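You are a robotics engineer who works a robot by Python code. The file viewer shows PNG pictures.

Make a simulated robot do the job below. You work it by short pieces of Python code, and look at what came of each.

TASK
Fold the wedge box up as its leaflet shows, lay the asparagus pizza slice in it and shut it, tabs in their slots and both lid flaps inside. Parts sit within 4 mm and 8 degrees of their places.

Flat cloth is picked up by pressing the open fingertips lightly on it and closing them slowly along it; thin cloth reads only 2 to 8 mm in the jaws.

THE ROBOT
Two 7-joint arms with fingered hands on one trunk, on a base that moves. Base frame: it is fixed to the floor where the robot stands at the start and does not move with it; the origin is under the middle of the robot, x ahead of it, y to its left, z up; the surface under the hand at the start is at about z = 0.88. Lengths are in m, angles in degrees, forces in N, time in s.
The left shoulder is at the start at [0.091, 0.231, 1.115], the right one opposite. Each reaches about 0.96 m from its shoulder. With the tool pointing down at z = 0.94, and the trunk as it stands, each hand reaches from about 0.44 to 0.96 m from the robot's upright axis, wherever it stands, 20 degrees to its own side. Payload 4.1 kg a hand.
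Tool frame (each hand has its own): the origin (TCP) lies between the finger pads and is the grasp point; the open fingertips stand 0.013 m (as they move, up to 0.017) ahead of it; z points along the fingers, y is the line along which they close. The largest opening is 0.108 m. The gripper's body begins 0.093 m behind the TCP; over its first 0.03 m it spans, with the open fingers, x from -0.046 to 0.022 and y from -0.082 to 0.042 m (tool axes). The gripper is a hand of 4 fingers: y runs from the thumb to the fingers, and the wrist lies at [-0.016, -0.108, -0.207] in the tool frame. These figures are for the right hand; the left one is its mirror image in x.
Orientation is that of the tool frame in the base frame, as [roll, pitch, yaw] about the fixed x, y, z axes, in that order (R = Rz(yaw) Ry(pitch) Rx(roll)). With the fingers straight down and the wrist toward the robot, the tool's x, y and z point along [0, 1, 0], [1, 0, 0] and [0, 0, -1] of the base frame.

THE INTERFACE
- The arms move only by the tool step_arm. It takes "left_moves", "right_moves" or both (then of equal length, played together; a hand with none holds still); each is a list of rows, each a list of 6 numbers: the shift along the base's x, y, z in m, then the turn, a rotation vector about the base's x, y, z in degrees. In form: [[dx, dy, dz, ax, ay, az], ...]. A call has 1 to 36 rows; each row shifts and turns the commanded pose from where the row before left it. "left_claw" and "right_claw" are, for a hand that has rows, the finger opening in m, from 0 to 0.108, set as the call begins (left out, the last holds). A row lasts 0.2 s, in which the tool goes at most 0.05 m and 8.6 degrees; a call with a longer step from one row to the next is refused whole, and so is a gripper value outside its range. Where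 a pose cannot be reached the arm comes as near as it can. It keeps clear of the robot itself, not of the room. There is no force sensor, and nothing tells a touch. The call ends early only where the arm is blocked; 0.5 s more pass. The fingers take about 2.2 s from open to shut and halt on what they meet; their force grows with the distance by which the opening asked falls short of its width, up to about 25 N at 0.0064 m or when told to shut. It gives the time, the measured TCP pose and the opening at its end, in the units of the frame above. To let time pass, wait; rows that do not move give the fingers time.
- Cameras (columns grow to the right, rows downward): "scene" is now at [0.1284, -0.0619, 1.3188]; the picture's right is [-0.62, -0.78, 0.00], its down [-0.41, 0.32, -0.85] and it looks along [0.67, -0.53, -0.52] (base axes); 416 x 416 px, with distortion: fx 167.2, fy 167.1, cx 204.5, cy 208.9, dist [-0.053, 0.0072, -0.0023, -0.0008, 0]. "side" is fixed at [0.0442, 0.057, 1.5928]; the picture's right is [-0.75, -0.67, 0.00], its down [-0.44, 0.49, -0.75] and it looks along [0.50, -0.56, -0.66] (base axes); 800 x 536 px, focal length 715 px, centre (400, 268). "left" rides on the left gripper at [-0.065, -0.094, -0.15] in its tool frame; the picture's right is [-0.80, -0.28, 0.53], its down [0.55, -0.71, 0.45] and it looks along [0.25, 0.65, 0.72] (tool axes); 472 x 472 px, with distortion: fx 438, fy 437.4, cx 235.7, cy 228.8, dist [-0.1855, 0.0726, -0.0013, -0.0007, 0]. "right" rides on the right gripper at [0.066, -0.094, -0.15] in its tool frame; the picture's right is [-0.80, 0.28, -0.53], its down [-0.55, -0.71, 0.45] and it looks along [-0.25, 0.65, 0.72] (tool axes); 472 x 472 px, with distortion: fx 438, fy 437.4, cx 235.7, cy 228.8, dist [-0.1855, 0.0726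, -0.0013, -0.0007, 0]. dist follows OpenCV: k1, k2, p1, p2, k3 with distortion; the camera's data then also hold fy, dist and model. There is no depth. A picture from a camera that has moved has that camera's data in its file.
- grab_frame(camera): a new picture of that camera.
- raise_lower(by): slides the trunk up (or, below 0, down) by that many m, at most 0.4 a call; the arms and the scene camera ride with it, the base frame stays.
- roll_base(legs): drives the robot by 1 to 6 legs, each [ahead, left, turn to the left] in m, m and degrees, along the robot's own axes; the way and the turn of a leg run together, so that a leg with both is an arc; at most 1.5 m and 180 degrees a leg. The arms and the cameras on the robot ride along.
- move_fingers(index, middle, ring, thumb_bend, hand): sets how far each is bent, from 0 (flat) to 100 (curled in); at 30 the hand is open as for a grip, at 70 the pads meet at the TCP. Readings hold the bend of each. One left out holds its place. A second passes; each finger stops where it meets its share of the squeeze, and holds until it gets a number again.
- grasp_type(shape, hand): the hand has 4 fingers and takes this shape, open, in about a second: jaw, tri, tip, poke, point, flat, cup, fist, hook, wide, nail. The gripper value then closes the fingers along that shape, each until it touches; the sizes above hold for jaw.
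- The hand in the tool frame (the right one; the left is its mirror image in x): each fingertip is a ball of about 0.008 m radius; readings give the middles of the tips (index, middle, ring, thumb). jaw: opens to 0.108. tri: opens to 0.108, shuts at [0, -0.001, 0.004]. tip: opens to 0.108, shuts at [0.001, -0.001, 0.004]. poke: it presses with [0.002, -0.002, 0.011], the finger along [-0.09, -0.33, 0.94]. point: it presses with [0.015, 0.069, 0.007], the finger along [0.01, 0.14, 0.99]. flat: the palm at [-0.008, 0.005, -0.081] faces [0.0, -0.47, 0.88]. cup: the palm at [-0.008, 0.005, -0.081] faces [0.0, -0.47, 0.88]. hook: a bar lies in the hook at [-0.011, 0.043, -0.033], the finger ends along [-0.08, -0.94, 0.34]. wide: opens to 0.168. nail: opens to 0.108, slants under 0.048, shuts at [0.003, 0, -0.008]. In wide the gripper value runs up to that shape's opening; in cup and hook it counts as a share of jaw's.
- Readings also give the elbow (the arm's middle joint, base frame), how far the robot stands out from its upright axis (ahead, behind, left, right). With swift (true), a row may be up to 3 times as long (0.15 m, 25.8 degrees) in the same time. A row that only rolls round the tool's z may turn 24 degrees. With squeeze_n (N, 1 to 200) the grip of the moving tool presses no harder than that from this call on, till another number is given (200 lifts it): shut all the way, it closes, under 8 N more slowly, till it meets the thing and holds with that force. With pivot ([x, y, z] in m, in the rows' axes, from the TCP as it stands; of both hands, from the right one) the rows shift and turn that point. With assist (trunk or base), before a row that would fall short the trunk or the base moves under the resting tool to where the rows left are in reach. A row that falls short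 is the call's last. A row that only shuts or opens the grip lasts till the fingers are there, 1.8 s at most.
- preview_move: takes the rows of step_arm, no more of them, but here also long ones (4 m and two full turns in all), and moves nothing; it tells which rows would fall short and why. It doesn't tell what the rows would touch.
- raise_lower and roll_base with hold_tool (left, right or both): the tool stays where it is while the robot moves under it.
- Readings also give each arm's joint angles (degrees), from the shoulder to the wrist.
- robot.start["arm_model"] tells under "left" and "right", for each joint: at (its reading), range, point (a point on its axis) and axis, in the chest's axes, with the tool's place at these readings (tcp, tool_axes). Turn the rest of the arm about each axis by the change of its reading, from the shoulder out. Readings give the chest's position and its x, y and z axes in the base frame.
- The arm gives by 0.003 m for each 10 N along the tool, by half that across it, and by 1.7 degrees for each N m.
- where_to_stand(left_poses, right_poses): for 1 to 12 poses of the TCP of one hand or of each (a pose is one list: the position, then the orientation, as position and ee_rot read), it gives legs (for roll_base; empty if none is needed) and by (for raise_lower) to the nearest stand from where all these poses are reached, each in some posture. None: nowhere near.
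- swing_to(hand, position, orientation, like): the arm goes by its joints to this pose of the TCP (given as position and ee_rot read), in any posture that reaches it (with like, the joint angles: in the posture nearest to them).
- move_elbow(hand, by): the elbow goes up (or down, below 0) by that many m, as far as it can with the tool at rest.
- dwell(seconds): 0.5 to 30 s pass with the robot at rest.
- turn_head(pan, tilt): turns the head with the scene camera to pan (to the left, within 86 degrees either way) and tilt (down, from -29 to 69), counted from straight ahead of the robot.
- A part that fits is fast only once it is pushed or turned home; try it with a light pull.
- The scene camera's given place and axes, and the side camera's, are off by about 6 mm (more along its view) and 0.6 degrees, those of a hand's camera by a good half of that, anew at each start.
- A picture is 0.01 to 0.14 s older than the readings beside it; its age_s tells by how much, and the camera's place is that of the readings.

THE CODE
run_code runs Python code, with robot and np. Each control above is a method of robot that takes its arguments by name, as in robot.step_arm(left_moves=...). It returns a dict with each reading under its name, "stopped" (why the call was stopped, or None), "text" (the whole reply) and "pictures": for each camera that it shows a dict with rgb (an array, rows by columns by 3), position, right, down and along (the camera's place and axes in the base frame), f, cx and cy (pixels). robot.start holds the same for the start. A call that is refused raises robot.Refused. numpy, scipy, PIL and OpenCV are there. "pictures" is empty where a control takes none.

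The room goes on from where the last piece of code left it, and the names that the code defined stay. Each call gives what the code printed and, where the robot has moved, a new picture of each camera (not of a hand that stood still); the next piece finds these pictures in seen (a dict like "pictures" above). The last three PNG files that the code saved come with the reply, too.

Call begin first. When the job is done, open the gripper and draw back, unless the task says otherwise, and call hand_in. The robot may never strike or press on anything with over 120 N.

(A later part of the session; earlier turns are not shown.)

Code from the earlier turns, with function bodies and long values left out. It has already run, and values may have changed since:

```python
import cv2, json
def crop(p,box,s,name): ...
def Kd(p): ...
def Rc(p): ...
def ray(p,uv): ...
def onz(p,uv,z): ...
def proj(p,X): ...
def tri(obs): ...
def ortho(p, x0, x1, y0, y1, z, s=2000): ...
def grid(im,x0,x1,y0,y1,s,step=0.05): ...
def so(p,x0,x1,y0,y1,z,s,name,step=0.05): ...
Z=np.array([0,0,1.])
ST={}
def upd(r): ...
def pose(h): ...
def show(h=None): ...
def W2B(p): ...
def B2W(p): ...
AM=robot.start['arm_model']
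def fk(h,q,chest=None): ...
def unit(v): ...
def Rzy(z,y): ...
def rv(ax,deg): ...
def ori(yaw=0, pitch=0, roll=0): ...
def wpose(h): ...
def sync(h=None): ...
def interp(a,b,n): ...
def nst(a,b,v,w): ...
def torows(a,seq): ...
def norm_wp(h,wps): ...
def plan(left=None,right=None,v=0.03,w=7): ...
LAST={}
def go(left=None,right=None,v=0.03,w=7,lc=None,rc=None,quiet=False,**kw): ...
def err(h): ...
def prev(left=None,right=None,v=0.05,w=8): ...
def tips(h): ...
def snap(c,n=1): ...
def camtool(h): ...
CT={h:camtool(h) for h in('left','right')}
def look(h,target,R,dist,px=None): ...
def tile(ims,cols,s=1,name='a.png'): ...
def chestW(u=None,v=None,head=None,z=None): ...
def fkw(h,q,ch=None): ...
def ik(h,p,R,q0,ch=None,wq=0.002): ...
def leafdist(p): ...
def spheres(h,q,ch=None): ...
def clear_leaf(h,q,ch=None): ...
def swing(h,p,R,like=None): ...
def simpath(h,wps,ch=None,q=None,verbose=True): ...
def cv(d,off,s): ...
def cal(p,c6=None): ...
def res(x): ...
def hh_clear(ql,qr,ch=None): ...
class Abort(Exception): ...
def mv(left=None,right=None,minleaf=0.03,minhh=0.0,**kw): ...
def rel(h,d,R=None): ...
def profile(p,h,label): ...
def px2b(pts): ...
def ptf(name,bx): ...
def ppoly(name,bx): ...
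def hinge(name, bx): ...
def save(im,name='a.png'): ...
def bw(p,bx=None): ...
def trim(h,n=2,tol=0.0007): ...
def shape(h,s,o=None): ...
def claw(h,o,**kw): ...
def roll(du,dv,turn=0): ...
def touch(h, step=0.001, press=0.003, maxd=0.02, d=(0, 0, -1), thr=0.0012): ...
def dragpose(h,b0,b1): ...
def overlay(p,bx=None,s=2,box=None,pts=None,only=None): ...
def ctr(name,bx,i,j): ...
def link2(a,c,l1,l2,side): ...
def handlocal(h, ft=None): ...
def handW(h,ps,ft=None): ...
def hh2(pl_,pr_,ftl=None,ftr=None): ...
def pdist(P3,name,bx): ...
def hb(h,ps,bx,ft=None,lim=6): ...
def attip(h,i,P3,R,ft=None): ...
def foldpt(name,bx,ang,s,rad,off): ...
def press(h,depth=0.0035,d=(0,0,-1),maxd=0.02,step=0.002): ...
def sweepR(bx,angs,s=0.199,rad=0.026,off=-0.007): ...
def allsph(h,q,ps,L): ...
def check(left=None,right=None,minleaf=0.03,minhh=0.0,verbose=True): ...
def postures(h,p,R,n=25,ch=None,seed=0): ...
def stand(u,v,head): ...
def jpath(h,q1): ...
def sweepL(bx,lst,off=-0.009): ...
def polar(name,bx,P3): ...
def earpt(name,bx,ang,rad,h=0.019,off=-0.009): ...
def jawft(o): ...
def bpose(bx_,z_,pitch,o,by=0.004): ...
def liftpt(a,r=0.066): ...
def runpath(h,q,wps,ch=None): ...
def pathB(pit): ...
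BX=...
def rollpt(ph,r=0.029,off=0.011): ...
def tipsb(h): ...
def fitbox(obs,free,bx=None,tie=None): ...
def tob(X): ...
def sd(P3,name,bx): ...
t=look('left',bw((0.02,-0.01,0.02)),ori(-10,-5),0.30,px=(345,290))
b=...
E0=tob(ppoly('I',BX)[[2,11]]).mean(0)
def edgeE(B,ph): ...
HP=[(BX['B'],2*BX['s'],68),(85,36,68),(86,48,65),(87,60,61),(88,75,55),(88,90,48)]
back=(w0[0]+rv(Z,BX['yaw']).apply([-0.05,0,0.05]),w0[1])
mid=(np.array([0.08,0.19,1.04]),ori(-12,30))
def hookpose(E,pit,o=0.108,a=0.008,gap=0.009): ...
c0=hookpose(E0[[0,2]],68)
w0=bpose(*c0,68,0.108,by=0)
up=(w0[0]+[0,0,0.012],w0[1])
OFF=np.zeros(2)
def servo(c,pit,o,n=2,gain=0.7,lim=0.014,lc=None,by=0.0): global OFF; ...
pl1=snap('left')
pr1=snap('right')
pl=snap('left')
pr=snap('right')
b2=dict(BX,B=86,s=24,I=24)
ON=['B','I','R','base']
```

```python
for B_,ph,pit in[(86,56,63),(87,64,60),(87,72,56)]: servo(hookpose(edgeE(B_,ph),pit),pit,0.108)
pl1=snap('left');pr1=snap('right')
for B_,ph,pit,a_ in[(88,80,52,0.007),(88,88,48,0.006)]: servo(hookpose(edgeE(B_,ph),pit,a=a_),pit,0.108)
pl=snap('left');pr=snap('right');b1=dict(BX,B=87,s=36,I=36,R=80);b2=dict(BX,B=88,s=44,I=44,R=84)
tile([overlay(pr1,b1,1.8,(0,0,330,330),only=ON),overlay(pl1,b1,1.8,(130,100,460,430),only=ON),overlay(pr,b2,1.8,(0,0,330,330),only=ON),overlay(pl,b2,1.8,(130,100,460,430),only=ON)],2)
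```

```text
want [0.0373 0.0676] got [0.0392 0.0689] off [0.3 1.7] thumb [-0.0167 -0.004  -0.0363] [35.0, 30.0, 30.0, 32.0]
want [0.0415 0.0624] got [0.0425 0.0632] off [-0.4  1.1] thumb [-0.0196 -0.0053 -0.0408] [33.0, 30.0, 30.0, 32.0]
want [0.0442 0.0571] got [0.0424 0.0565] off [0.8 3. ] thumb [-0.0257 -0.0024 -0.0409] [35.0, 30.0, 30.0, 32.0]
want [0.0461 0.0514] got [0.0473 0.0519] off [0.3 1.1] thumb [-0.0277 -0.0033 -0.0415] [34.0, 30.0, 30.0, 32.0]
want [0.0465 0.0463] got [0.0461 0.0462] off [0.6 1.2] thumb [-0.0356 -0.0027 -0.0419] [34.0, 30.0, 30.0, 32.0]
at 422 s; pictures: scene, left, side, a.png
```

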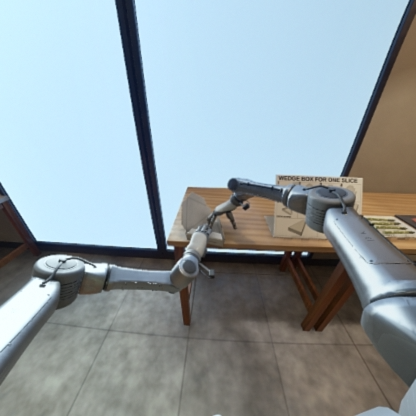

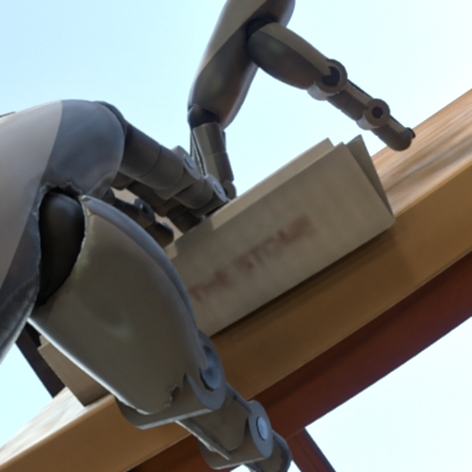

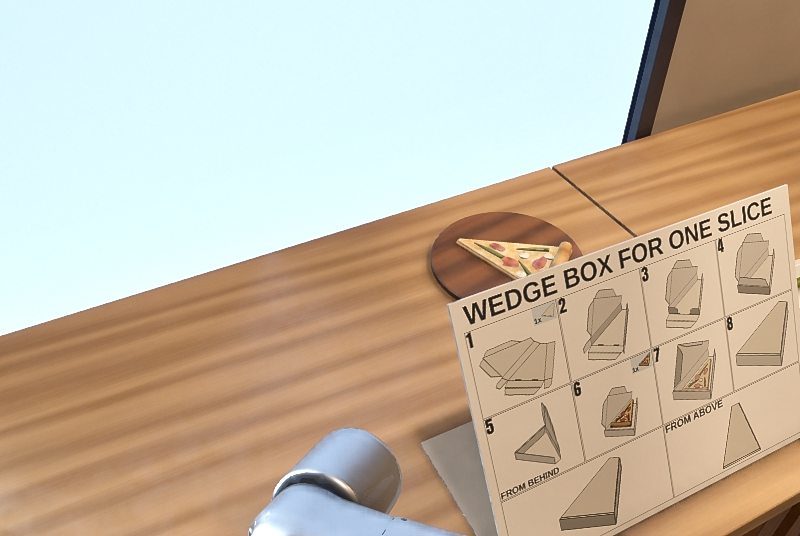

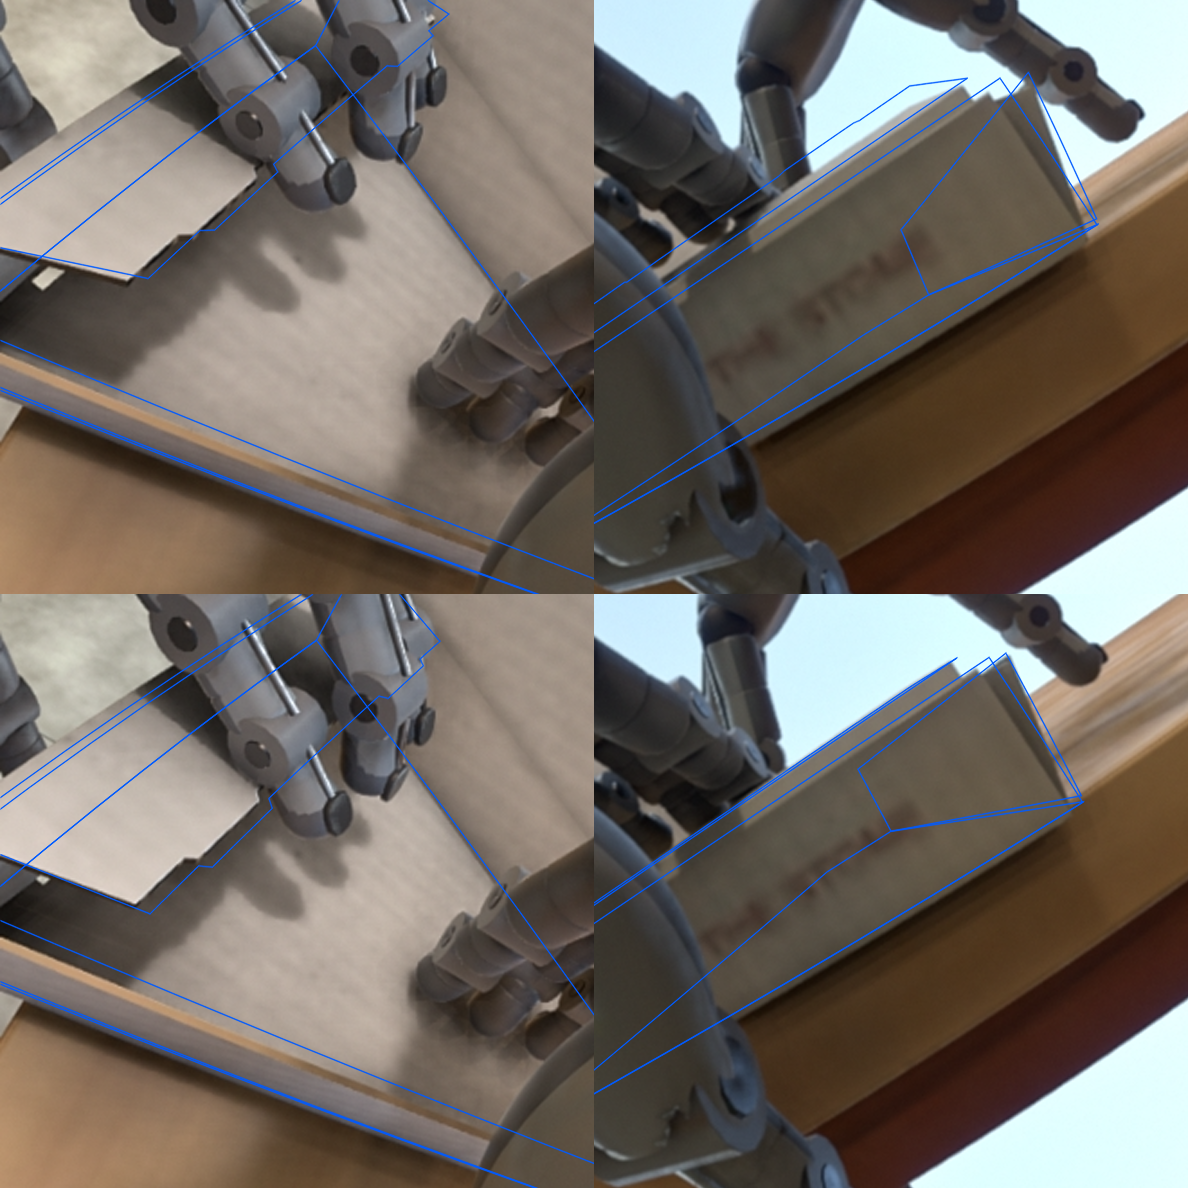

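```python
for B_,ph,pit,a_ in[(86,96,42,0.007),(86,104,36,0.007),(86,112,30,0.006)]: servo(hookpose(edgeE(B_,ph),pit,a=a_),pit,0.108)
pl1=snap('left');pr1=snap('right')
for tb in(45,58,66):
    upd(robot.move_fingers(thumb_bend=tb,hand='left'));print(tb,tipsb('left').round(4).tolist(),ST['left_bend'])
pl=snap('left');pr=snap('right');b1=dict(BX,B=86,s=56,I=56,R=80)
tile([overlay(pr1,b1,1.8,(0,0,330,330),only=ON),overlay(pl1,b1,1.8,(130,100,460,430),only=ON)],2)
```

```text
want [0.0465 0.0408] got [0.0469 0.0404] off [0.4 1.4] thumb [-0.0435 -0.0037 -0.0385] [34.0, 30.0, 30.0, 32.0]
want [0.0464 0.0346] got [0.046  0.0358] off [0.6 0.6] thumb [-0.0518 -0.005  -0.0338] [35.0, 30.0, 30.0, 32.0]
want [0.0449 0.0293] got [0.0446 0.0298] off [1.5 2.3] thumb [-0.0596 -0.0047 -0.0278] [34.0, 30.0, 30.0, 32.0]
45 [[0.0387, -0.0196, 0.0241], [0.0487, -0.0009, 0.0335], [0.0462, 0.0157, 0.0364], [-0.0426, -0.0082, -0.0187]] [35.0, 30.0, 30.0, 43.0]
58 [[0.0386, -0.0197, 0.0241], [0.0486, -0.001, 0.0335], [0.0461, 0.0157, 0.0364], [-0.0288, -0.0099, -0.0097]] [35.0, 30.0, 30.0, 48.0]
66 [[0.0387, -0.0196, 0.0239], [0.0487, -0.0009, 0.0333], [0.0462, 0.0157, 0.0362], [-0.0178, -0.012, -0.0047]] [35.0, 30.0, 30.0, 42.0]
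at 430 s; pictures: scene, left, side, a.png
```

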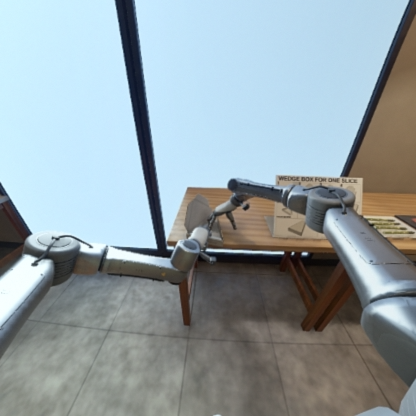

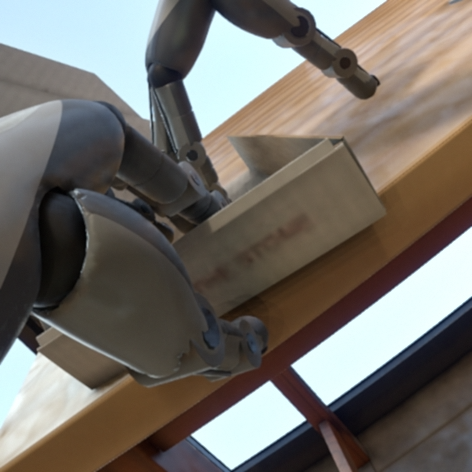

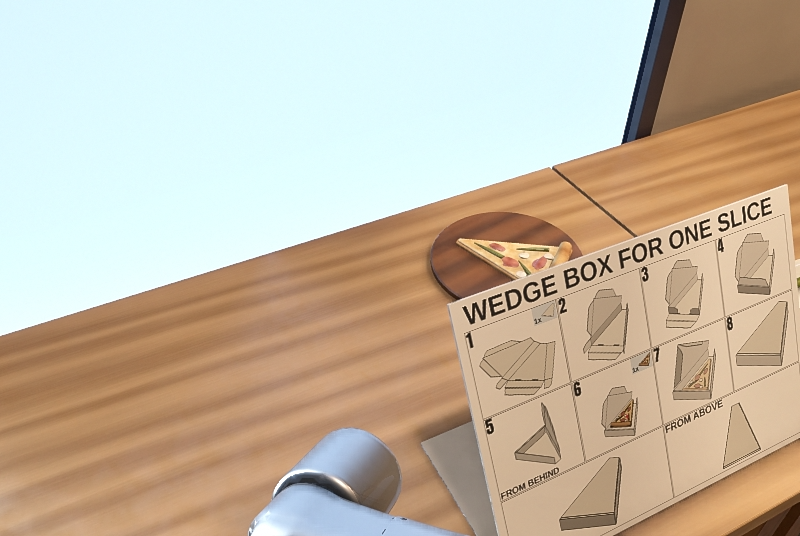

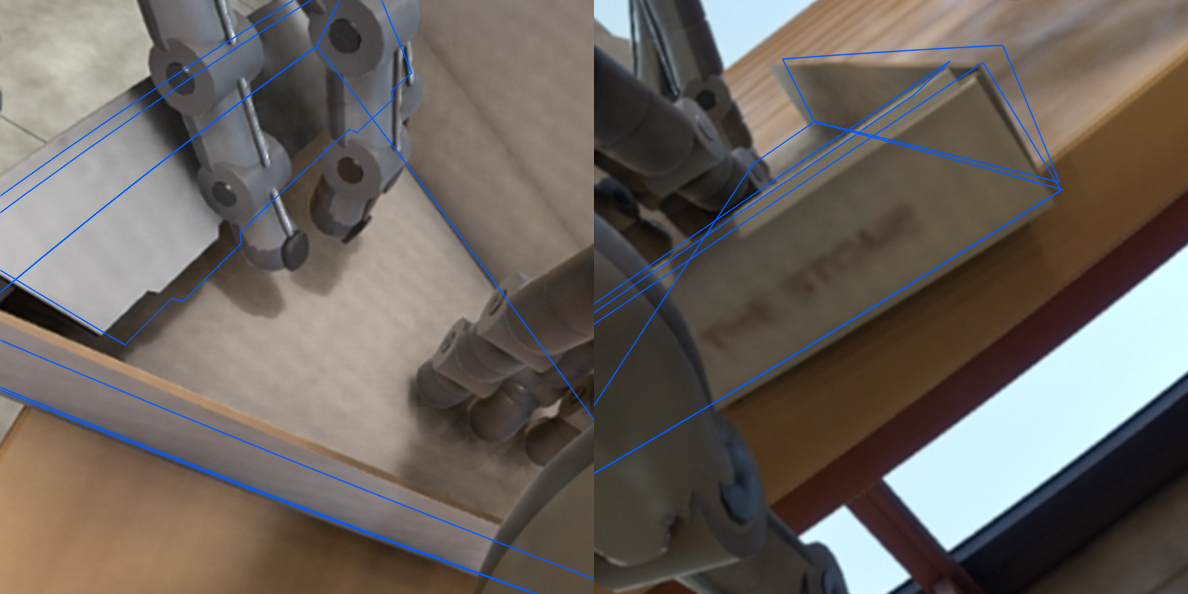

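```python
b=fitbox([(pl,'B',2,(342,142)),(pl,'B',1,(387,213)),(pl,'I',1,(328,139)),(pl,'R',1,(227,137)),(pl,'B',0,(92,389)),(pr,'I',2,(56,185)),(pr,'I',3,(84,163))],['u','v','yaw','B','s','I','R'],b1)
print(tob(ppoly('B',b)[2]),tob(ppoly('I',b)[[1,2,11]]));print(ST['left_fingertips'],wpose('left'))
tile([overlay(pr,b,2,(0,0,330,330),only=ON),overlay(pl,b,2,(70,100,400,430),only=ON)],2)
```

```text
{'u': 0.1971, 'v': 0.1615, 'yaw': -13.6696, 'B': 85.8665, 's': 65.6661, 'I': 55.4441, 'R': 97.8794} res [ 1.6 -1.6  1.3 -0.7 -2.1  1.5  0.4  0.4 -3.6 -2.   0.7  0.9 -0.8 -1. ]
[-0.0072 -0.0825  0.0363] [[-0.0025 -0.0772  0.0387]
 [ 0.0283 -0.0661  0.0232]
 [ 0.0319  0.0714  0.0232]]
[[-0.0084, 0.0496, 0.007], [0.0102, 0.0631, 0.0039], [0.0269, 0.0625, 0.0002], [-0.0003, -0.0136, 0.0035]] (array([0.1886, 0.1478, 0.8851]), Rotation.from_matrix(array([[ 0.2045,  0.8472,  0.4903],
                            [ 0.9789, -0.1752, -0.1055],
                            [-0.0035,  0.5015, -0.8651]])))
at 430 s; pictures: a.png
```

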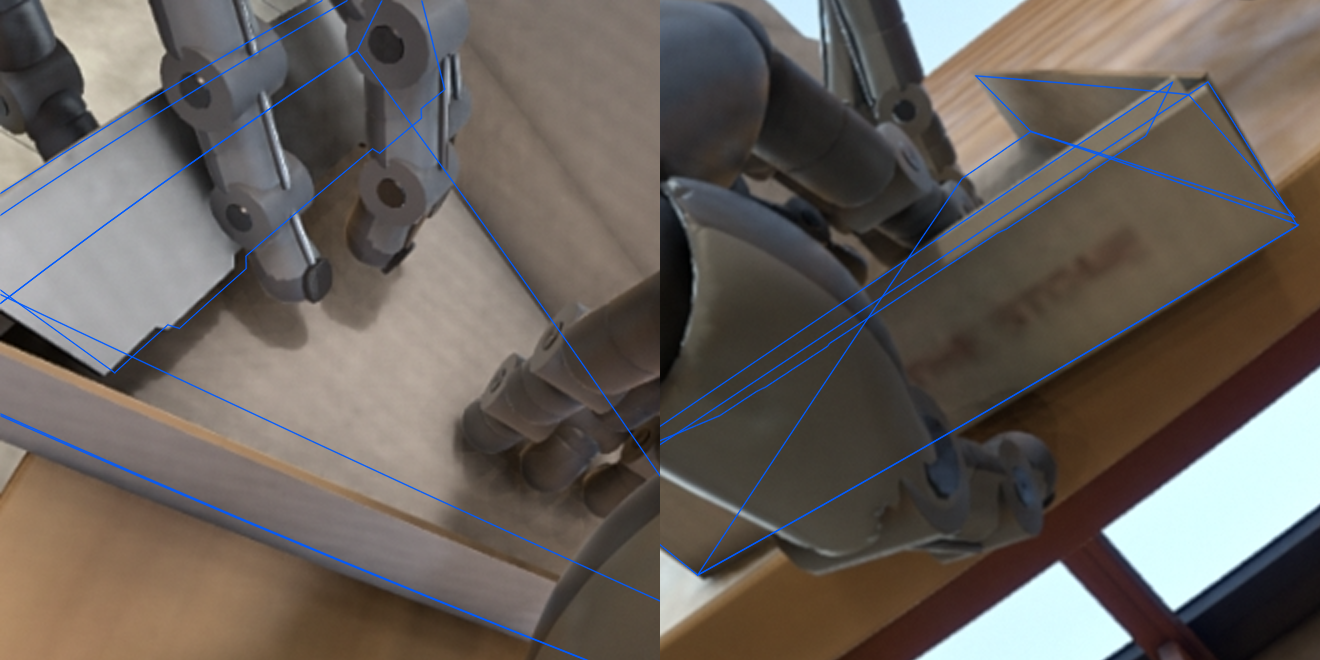

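```python
BX.update(u=0.198,v=0.1595,yaw=-12.9)
go(left=[rel('left',rv(Z,-13).apply([-0.004,0,0.02])),rel('left',rv(Z,-13).apply([-0.012,0,0.06]))],v=0.004)
shape('left','jaw',0.04);print(ST['left_fingertips'])
mv(left=bpose(0.028,0.085,24,0.04,by=0.002),v=0.01)
pl=snap('left');pr=snap('right');b1=dict(BX,B=80,s=45,I=45,R=84)
tile([overlay(pr,b1,2,(0,0,330,330),only=ON),overlay(pl,b1,2,(140,140,472,470),only=ON)],2)
```

```text
left at [0.1759 0.1509 0.9448] err mm [ 0.6 -1.5  0.1] deg [-0.2 -0.2  0.4] bend [38.0, 30.0, 30.0, 42.0] elb [-0.14  0.51  1.15] q [ 83  31 -97 103   4 -58 106]
[[-0.008, 0.0283, 0.0042], [0.0102, 0.0271, 0.0047], [0.0271, 0.0285, 0.0002], [0.002, -0.0285, 0.0033]]
left at [0.1966 0.1502 0.9562] err mm [-0.2 -1.2 -1.3] deg [-0.3  0.3  0.1] bend [55.0, 56.0, 55.0, 54.0] elb [-0.13  0.5   1.19] q [ 88  31 -97  99  17 -52 100]
at 439 s; pictures: scene, left, side, a.png
```

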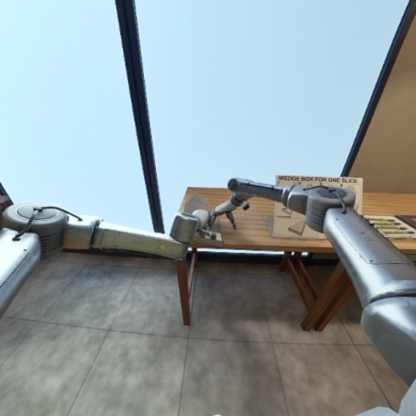

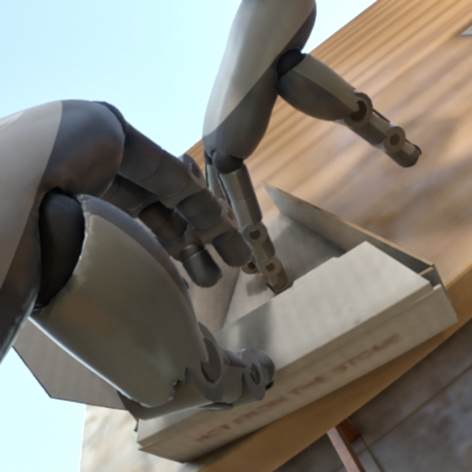

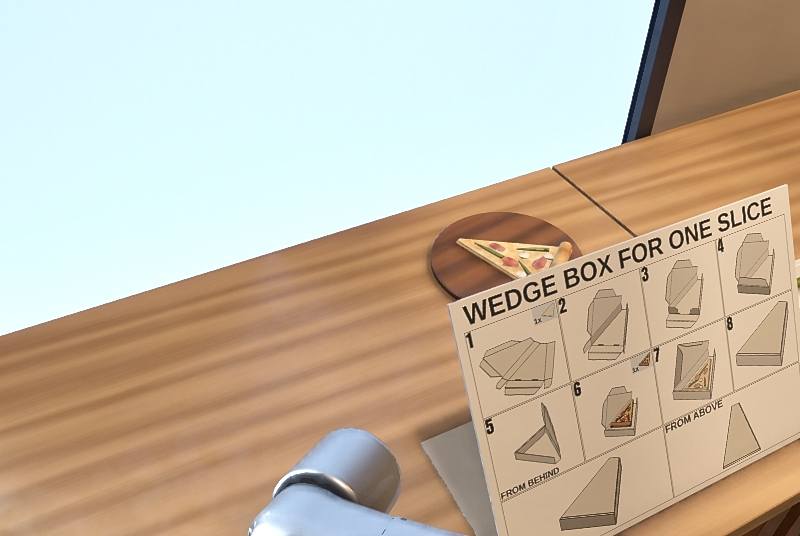

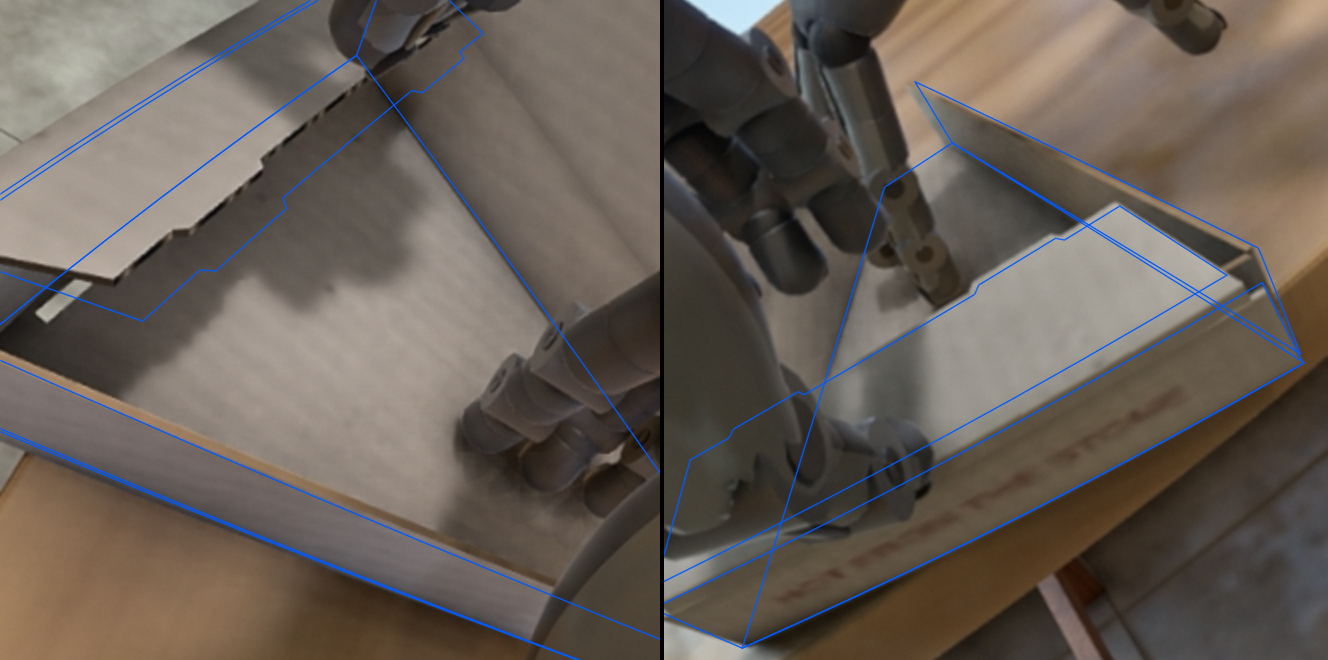

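```python
b=fitbox([(pl,'B',2,(442,286)),(pl,'B',1,(458,321)),(pl,'I',1,(430,283)),(pl,'I',2,(366,241)),(pl,'R',1,(263,183)),(pl,'R',2,(434,265)),(pl,'B',0,(183,461)),(pr,'I',2,(58,140)),(pr,'sl2',(1,2),(21,158))],['u','v','yaw','B','s','R'],b1,tie=True)
BX.update(u=b['u'],v=b['v'],yaw=b['yaw']);print(tob(ppoly('B',b)[2]),tob(ppoly('I',b)[[1,2,11]]))
def pinchpose(F,T,by=0.0):
    # finger tip centre F and thumb tip centre T in (bx,z)
    d=np.array(F)-np.array(T);o=np.linalg.norm(d)-0.016;pit=np.degrees(np.arctan2(d[1],d[0]))
    return bpose(F[0],F[1],pit,o,by=by),o,pit
def pinch(F,T,v=0.002):
    ps,o,pit=pinchpose(F,T);go(left=ps,lc=float(max(o,0)),v=v,w=2,quiet=True);upd(robot.dwell(seconds=0.5))
    t=tipsb('left');print('o %.3f pit %.0f'%(o,pit),'tips',t[[0,1,3]][:,[0,2]].round(4).tolist(),'open',ST['left_opening'])
pinch((0.020,0.072),(-0.026,0.036),v=0.004)
pinch((0.020,0.062),(-0.023,0.024))
pinch((0.024,0.054),(-0.017,0.021))
pinch((0.028,0.046),(-0.0125,0.019))
pl=snap('left');pr=snap('right');b1=dict(BX,B=88,s=48,I=48,R=88)
tile([overlay(pr,b1,2,(0,0,330,330),only=ON),overlay(pl,b1,2,(140,140,472,470),only=ON)],2)
```

```text
{'u': 0.1981, 'v': 0.1587, 'yaw': -12.859, 'B': 73.2846, 's': 42.9685, 'R': 88.0178} res [ 2.9  0.5  2.1 -1.  -2.8  0.1  1.3 -0.9  0.4 -1.5 -0.2  0.8 -3.4  1.8  0.6 -0.1  1.5  0.8]
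[-0.0104 -0.0862  0.0348] [[-0.0082 -0.0807  0.0394]
 [ 0.0239 -0.0689  0.0516]
 [ 0.0239  0.0687  0.0516]]
o 0.042 pit 38 tips [[0.0221, 0.071], [0.0212, 0.0709], [-0.0244, 0.0364]] open 0.0428
o 0.041 pit 41 tips [[0.0211, 0.0616], [0.0196, 0.0607], [-0.0233, 0.0243]] open 0.0433
o 0.037 pit 39 tips [[0.0256, 0.0527], [0.0249, 0.0527], [-0.0169, 0.0205]] open 0.0351
o 0.033 pit 34 tips [[0.0293, 0.0463], [0.0299, 0.0456], [-0.0119, 0.0197]] open 0.0321
at 446 s; pictures: scene, left, side, a.png
```

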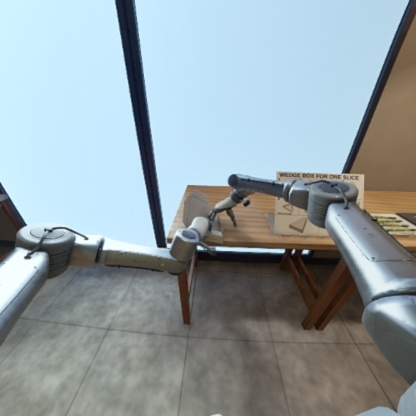

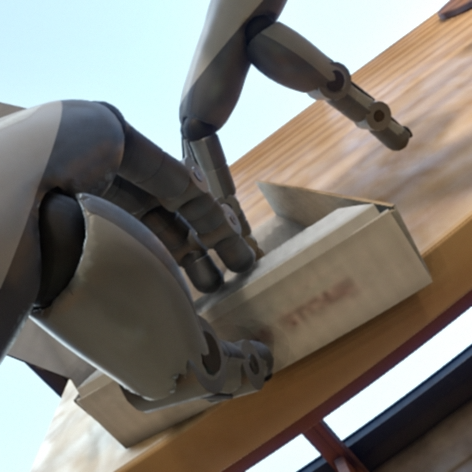

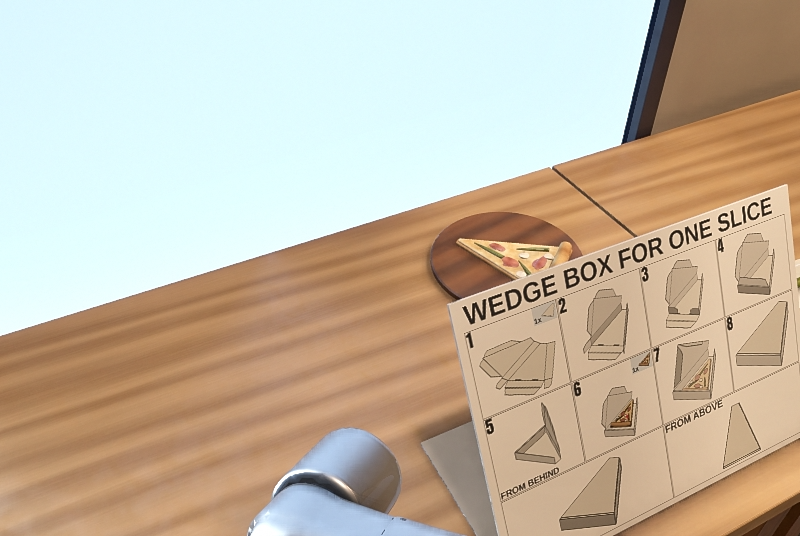

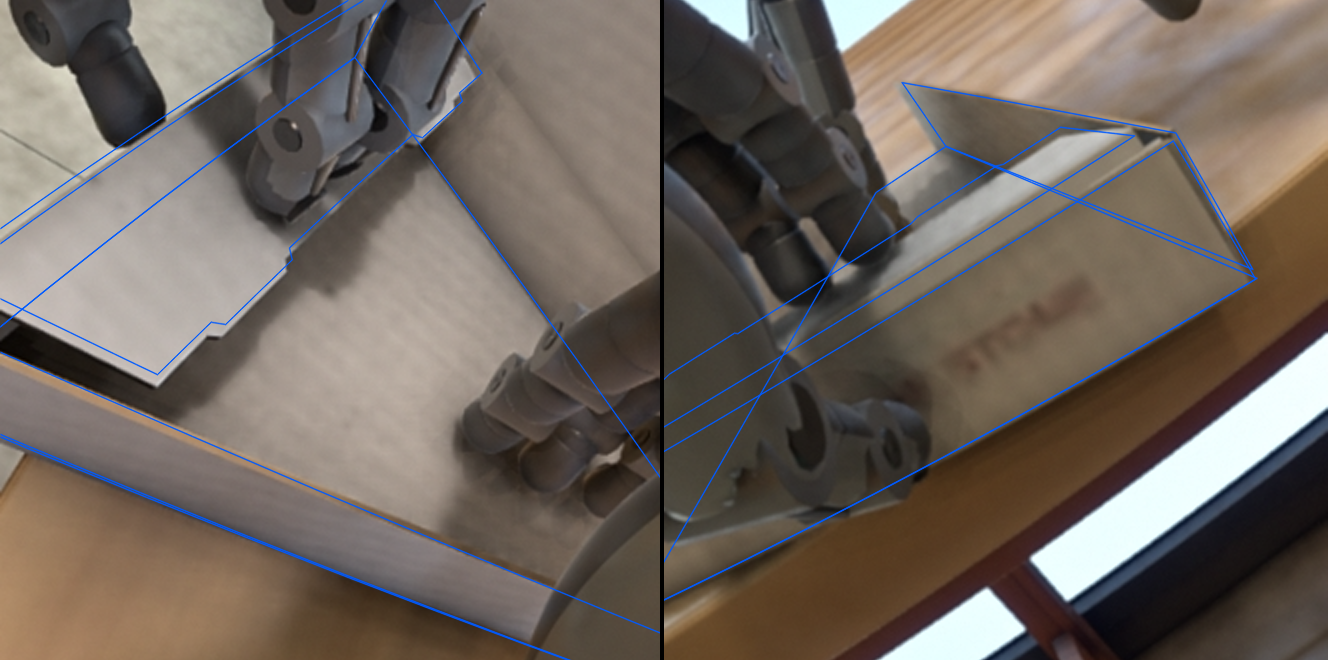

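```python
pinch((0.030,0.038),(-0.0115,0.018))
pinch((0.030,0.030),(-0.0115,0.017))
pinch((0.029,0.023),(-0.0115,0.016))
pl1=snap('left');pr1=snap('right')
pinch((0.026,0.018),(-0.0115,0.015))
pl=snap('left');pr=snap('right');b1=dict(BX,B=89,s=70,I=70,R=90);b2=dict(BX,B=89,s=77,I=77,R=90)
tile([overlay(pr1,b1,2,(0,0,300,260),only=ON),overlay(pl1,b1,2,(172,140,472,400),only=ON),overlay(pr,b2,2,(0,0,300,260),only=ON),overlay(pl,b2,2,(172,140,472,400),only=ON)],2);err('left');err('right')
```

```text
o 0.030 pit 26 tips [[0.0307, 0.038], [0.0302, 0.0389], [-0.0125, 0.0184]] open 0.0297
o 0.027 pit 17 tips [[0.0319, 0.0298], [0.0315, 0.029], [-0.0117, 0.0171]] open 0.0277
o 0.025 pit 10 tips [[0.0302, 0.024], [0.0304, 0.0239], [-0.012, 0.0184]] open 0.0244
o 0.022 pit 5 tips [[0.0273, 0.0198], [0.0278, 0.0212], [-0.0064, 0.0191]] open 0.023
left at [0.2044 0.1453 0.9024] err mm [ 1.8 -2.   1.6] deg [-0.3 -0.4  0.2] bend [62.0, 62.0, 63.0, 62.0] elb [-0.12  0.44  1.21] q [  95   24 -103   88   49  -44   84]
right at [0.2958 0.0723 0.8983] err mm [ 1.6 -0.7  4.2] deg [ 0.9 -0.5 -0.3] bend [31.0, 30.0, 30.0, 32.0] elb [-0.   -0.17  1.19] q [ 84  46 -85  60 123 -56 -50]
at 453 s; pictures: scene, left, side, a.png
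```

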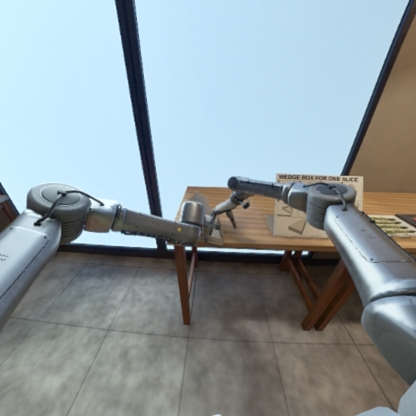

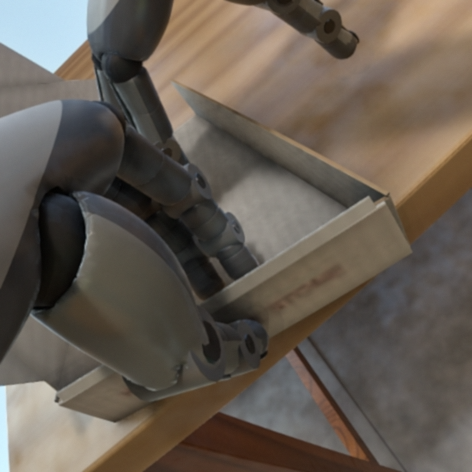

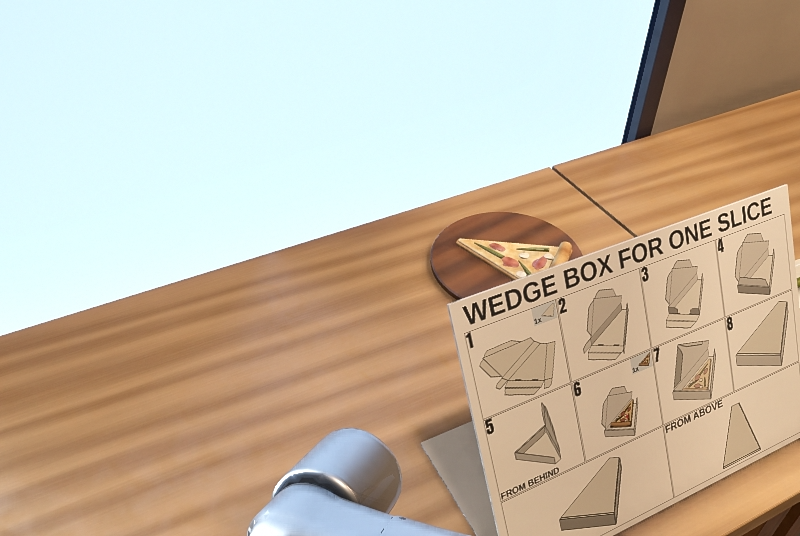

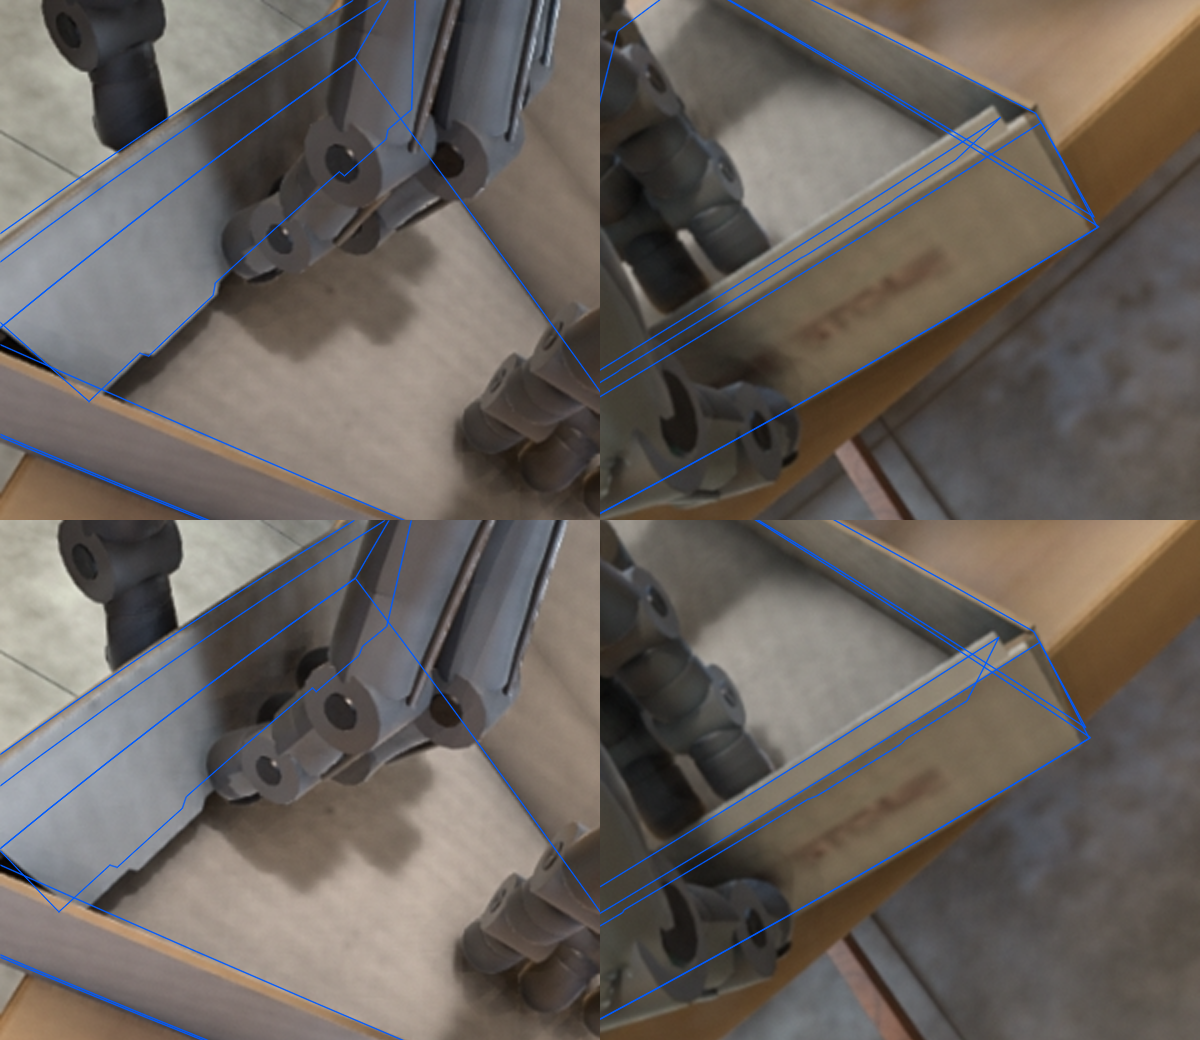

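```python
pinch((0.021,0.015),(-0.013,0.014))
pl1=snap('left');pr1=snap('right')
pinch((0.016,0.014),(-0.012,0.014))
pl=snap('left');pr=snap('right');b1=dict(BX,B=89,s=82,I=82,R=90);b2=dict(BX,B=90,s=88,I=88,R=90)
tile([overlay(pr1,b1,2.6,(0,0,230,220),only=ON),overlay(pl1,b1,2.6,(242,140,472,360),only=ON),overlay(pr,None,2.6,(0,0,230,220),only=ON),overlay(pl,b2,2.6,(242,140,472,360),only=ON)],2);err('left');err('right')
```

```text
o 0.018 pit 2 tips [[0.0276, 0.0193], [0.0271, 0.0207], [-0.0065, 0.0204]] open 0.0243
o 0.012 pit 0 tips [[0.0241, 0.0181], [0.0235, 0.0196], [-0.01, 0.0204]] open 0.0238
left at [0.2005 0.1466 0.9023] err mm [ 2.7 -1.8  4. ] deg [ 0.  -0.4  0.3] bend [62.0, 62.0, 63.0, 62.0] elb [-0.11  0.43  1.23] q [  98   23 -104   86   59  -44   79]
right at [0.2947 0.0737 0.8974] err mm [0.4 0.7 3.3] deg [ 0.9 -0.4 -0. ] bend [31.0, 30.0, 30.0, 32.0] elb [-0.   -0.17  1.19] q [ 84  46 -85  59 123 -56 -51]
at 456 s; pictures: scene, left, side, a.png
```

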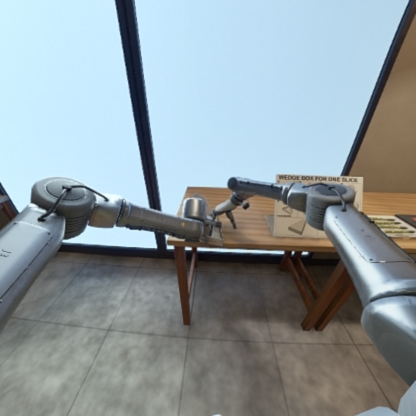

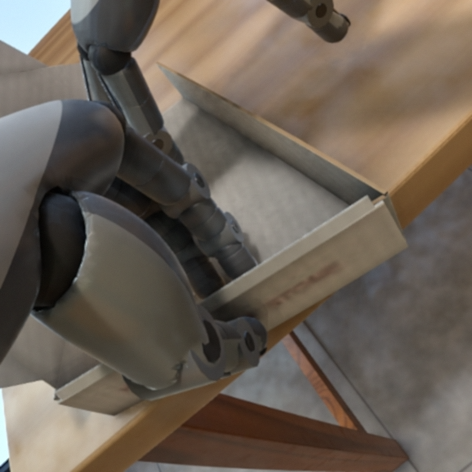

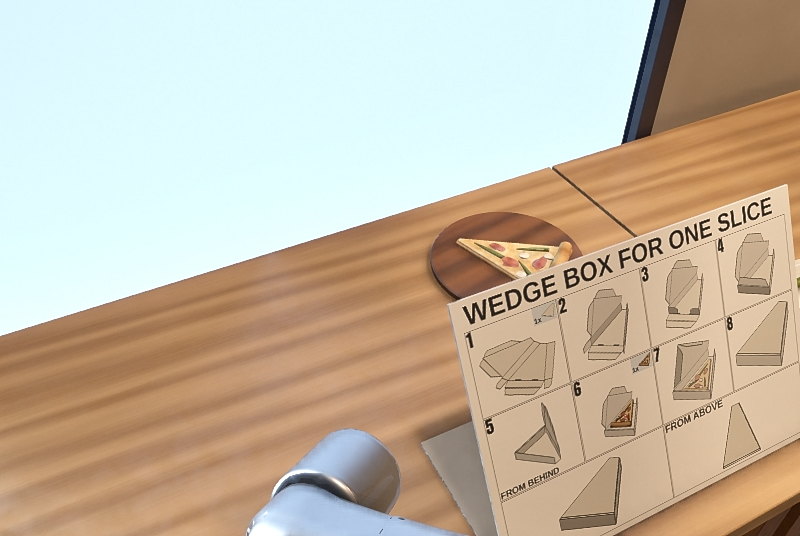

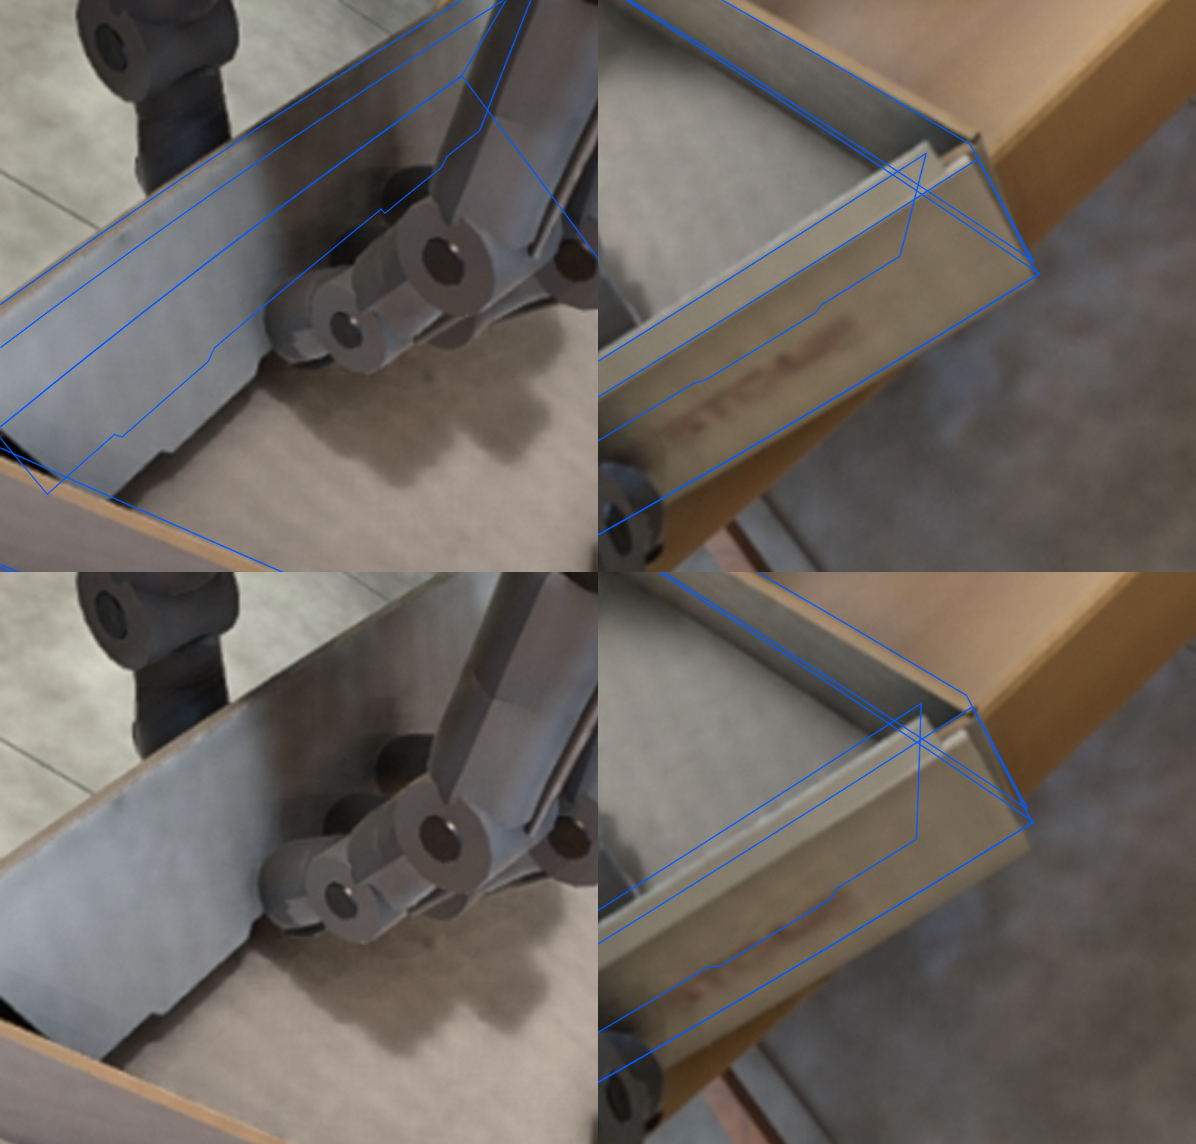

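```python
print(LAST['r']['text'][:700])
go(left=rel('left',rv(Z,-13).apply([0.002,0,0.004])),v=0.002)
pl=snap('left',3);pr=snap('right',3)
def zoom(p,box,s=5,g=0.6):
    im=p['rgb'][box[1]:box[3],box[0]:box[2]].astype(float)/255;im=(im**g*255).astype('u1');return cv2.resize(im,None,fx=s,fy=s,interpolation=cv2.INTER_CUBIC)
tile([zoom(pr,(0,60,150,210)),zoom(pl,(300,150,450,300))],2)
```

```text
time_s: 455.6
left_position: [0.2397, 0.065, 0.9023]
left_ee_rot: [179.6, -0.1, 56.4]
left_opening: 0.024
left_shape: jaw
left_bend: [62.0, 62.0, 63.0, 62.0]
left_fingertips: [[-0.0081, 0.019, 0.0043], [0.0094, 0.0185, 0.0028], [0.0269, 0.0169, 0.0002], [0.0002, -0.015, 0.0018]]
left_joint angles: [97.6, 22.6, -104.2, 85.9, 58.8, -43.7, 79.1]
left_elbow: [0.0475, 0.4437, 1.23]
right_position: [0.3019, -0.0366, 0.8974]
right_ee_rot: [-176.0, 0.8, 153.0]
right_opening: 0.103
right_shape: jaw
right_bend: [31.0, 30.0, 30.0, 32.0]
right_fingertips: [[0.0086, 0.0612, 0.0039], [-0.0091, 0.0623, 0.0041], [-0.0271, 0.0619, -0.0004], [-0.0067, -0.0614, 0.0024]]
right_joint angles: [83.6, 45.6, -84.6, 
left at [0.202  0.1456 0.9037] err mm [ 2.3 -2.4  1.4] deg [-0.1 -0.2  0.4] bend [62.0, 62.0, 63.0, 62.0] elb [-0.12  0.43  1.23] q [  98   22 -104   85   60  -44   78]
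at 457 s; pictures: scene, side, a.png
```

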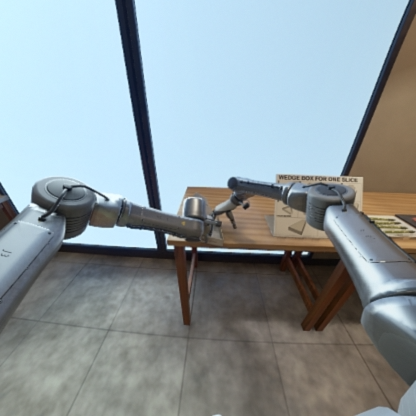

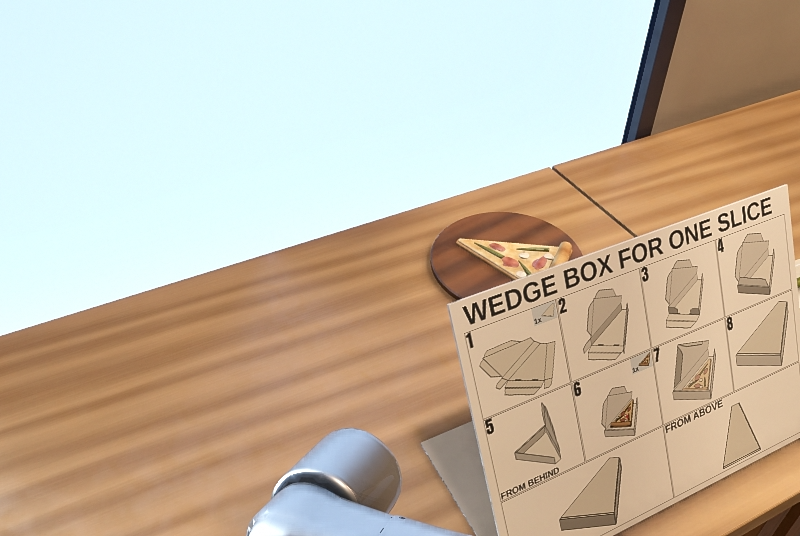

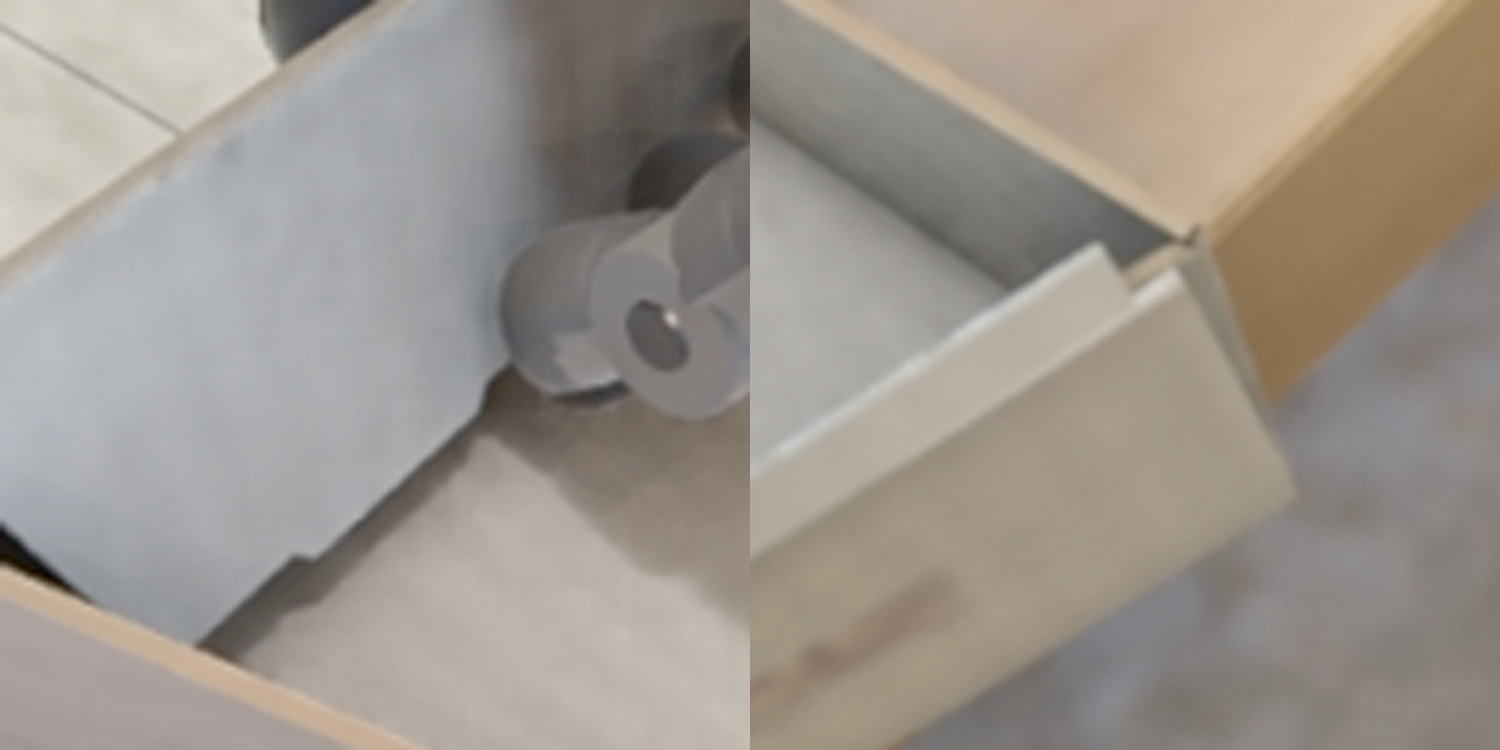

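```python
def findview(h,tg,yaws,pits,dists,rolls=(0,),pxs=None,bx=None,minhb=15,score=None,top=5):
    out=[];q0=np.array(ST[h+'_joint angles'],float);o='left' if h=='right' else 'right'
    lo,hi=np.array(AM[h]['range']).T
    for y in yaws:
      for p_ in pits:
        for r_ in rolls:
          for d in dists:
            for px in (pxs or [None]):
              ps=look(h,tg,ori(y,p_,r_),d,px)
              if hb(h,ps,bx or BX,lim=minhb): continue
              if (hh2(ps,wpose(o)) if h=='left' else hh2(wpose(o),ps))[0]<25: continue
              q,e1,e2=ik(h,*ps,q0)
              if e1>0.5 or e2>0.3 or np.minimum(q-lo,hi-q).min()<6 or q[3]<25 or clear_leaf(h,q)<0.04: continue
              c=ps[0]+ps[1].apply(CT[h][0]);out.append((score(c) if score else 0,y,p_,r_,d,px,tob(c),ps))
    out.sort(key=lambda x:-x[0])
    for x in out[:top]: print(x[:7])
    return out
BX.update(B=90,s=75,I=75,R=88,L=88,u=BX['u']-0.003)
tg=bw((0.015,0.03,0.012))
o=findview('right',tg,(85,100,115,130),(0,20,40),(0.24,0.3),rolls=(0,20,40),pxs=[(130,130),(130,260)],score=lambda c:unit(tob(c)-[0.015,0.03,0.012])[0])
```

```text
(np.float64(0.16052734659840262), 85, 0, 0, 0.3, (130, 130), array([ 0.0632, -0.1763,  0.2244]))
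at 457 s; pictures: none, as the robot has not moved
```

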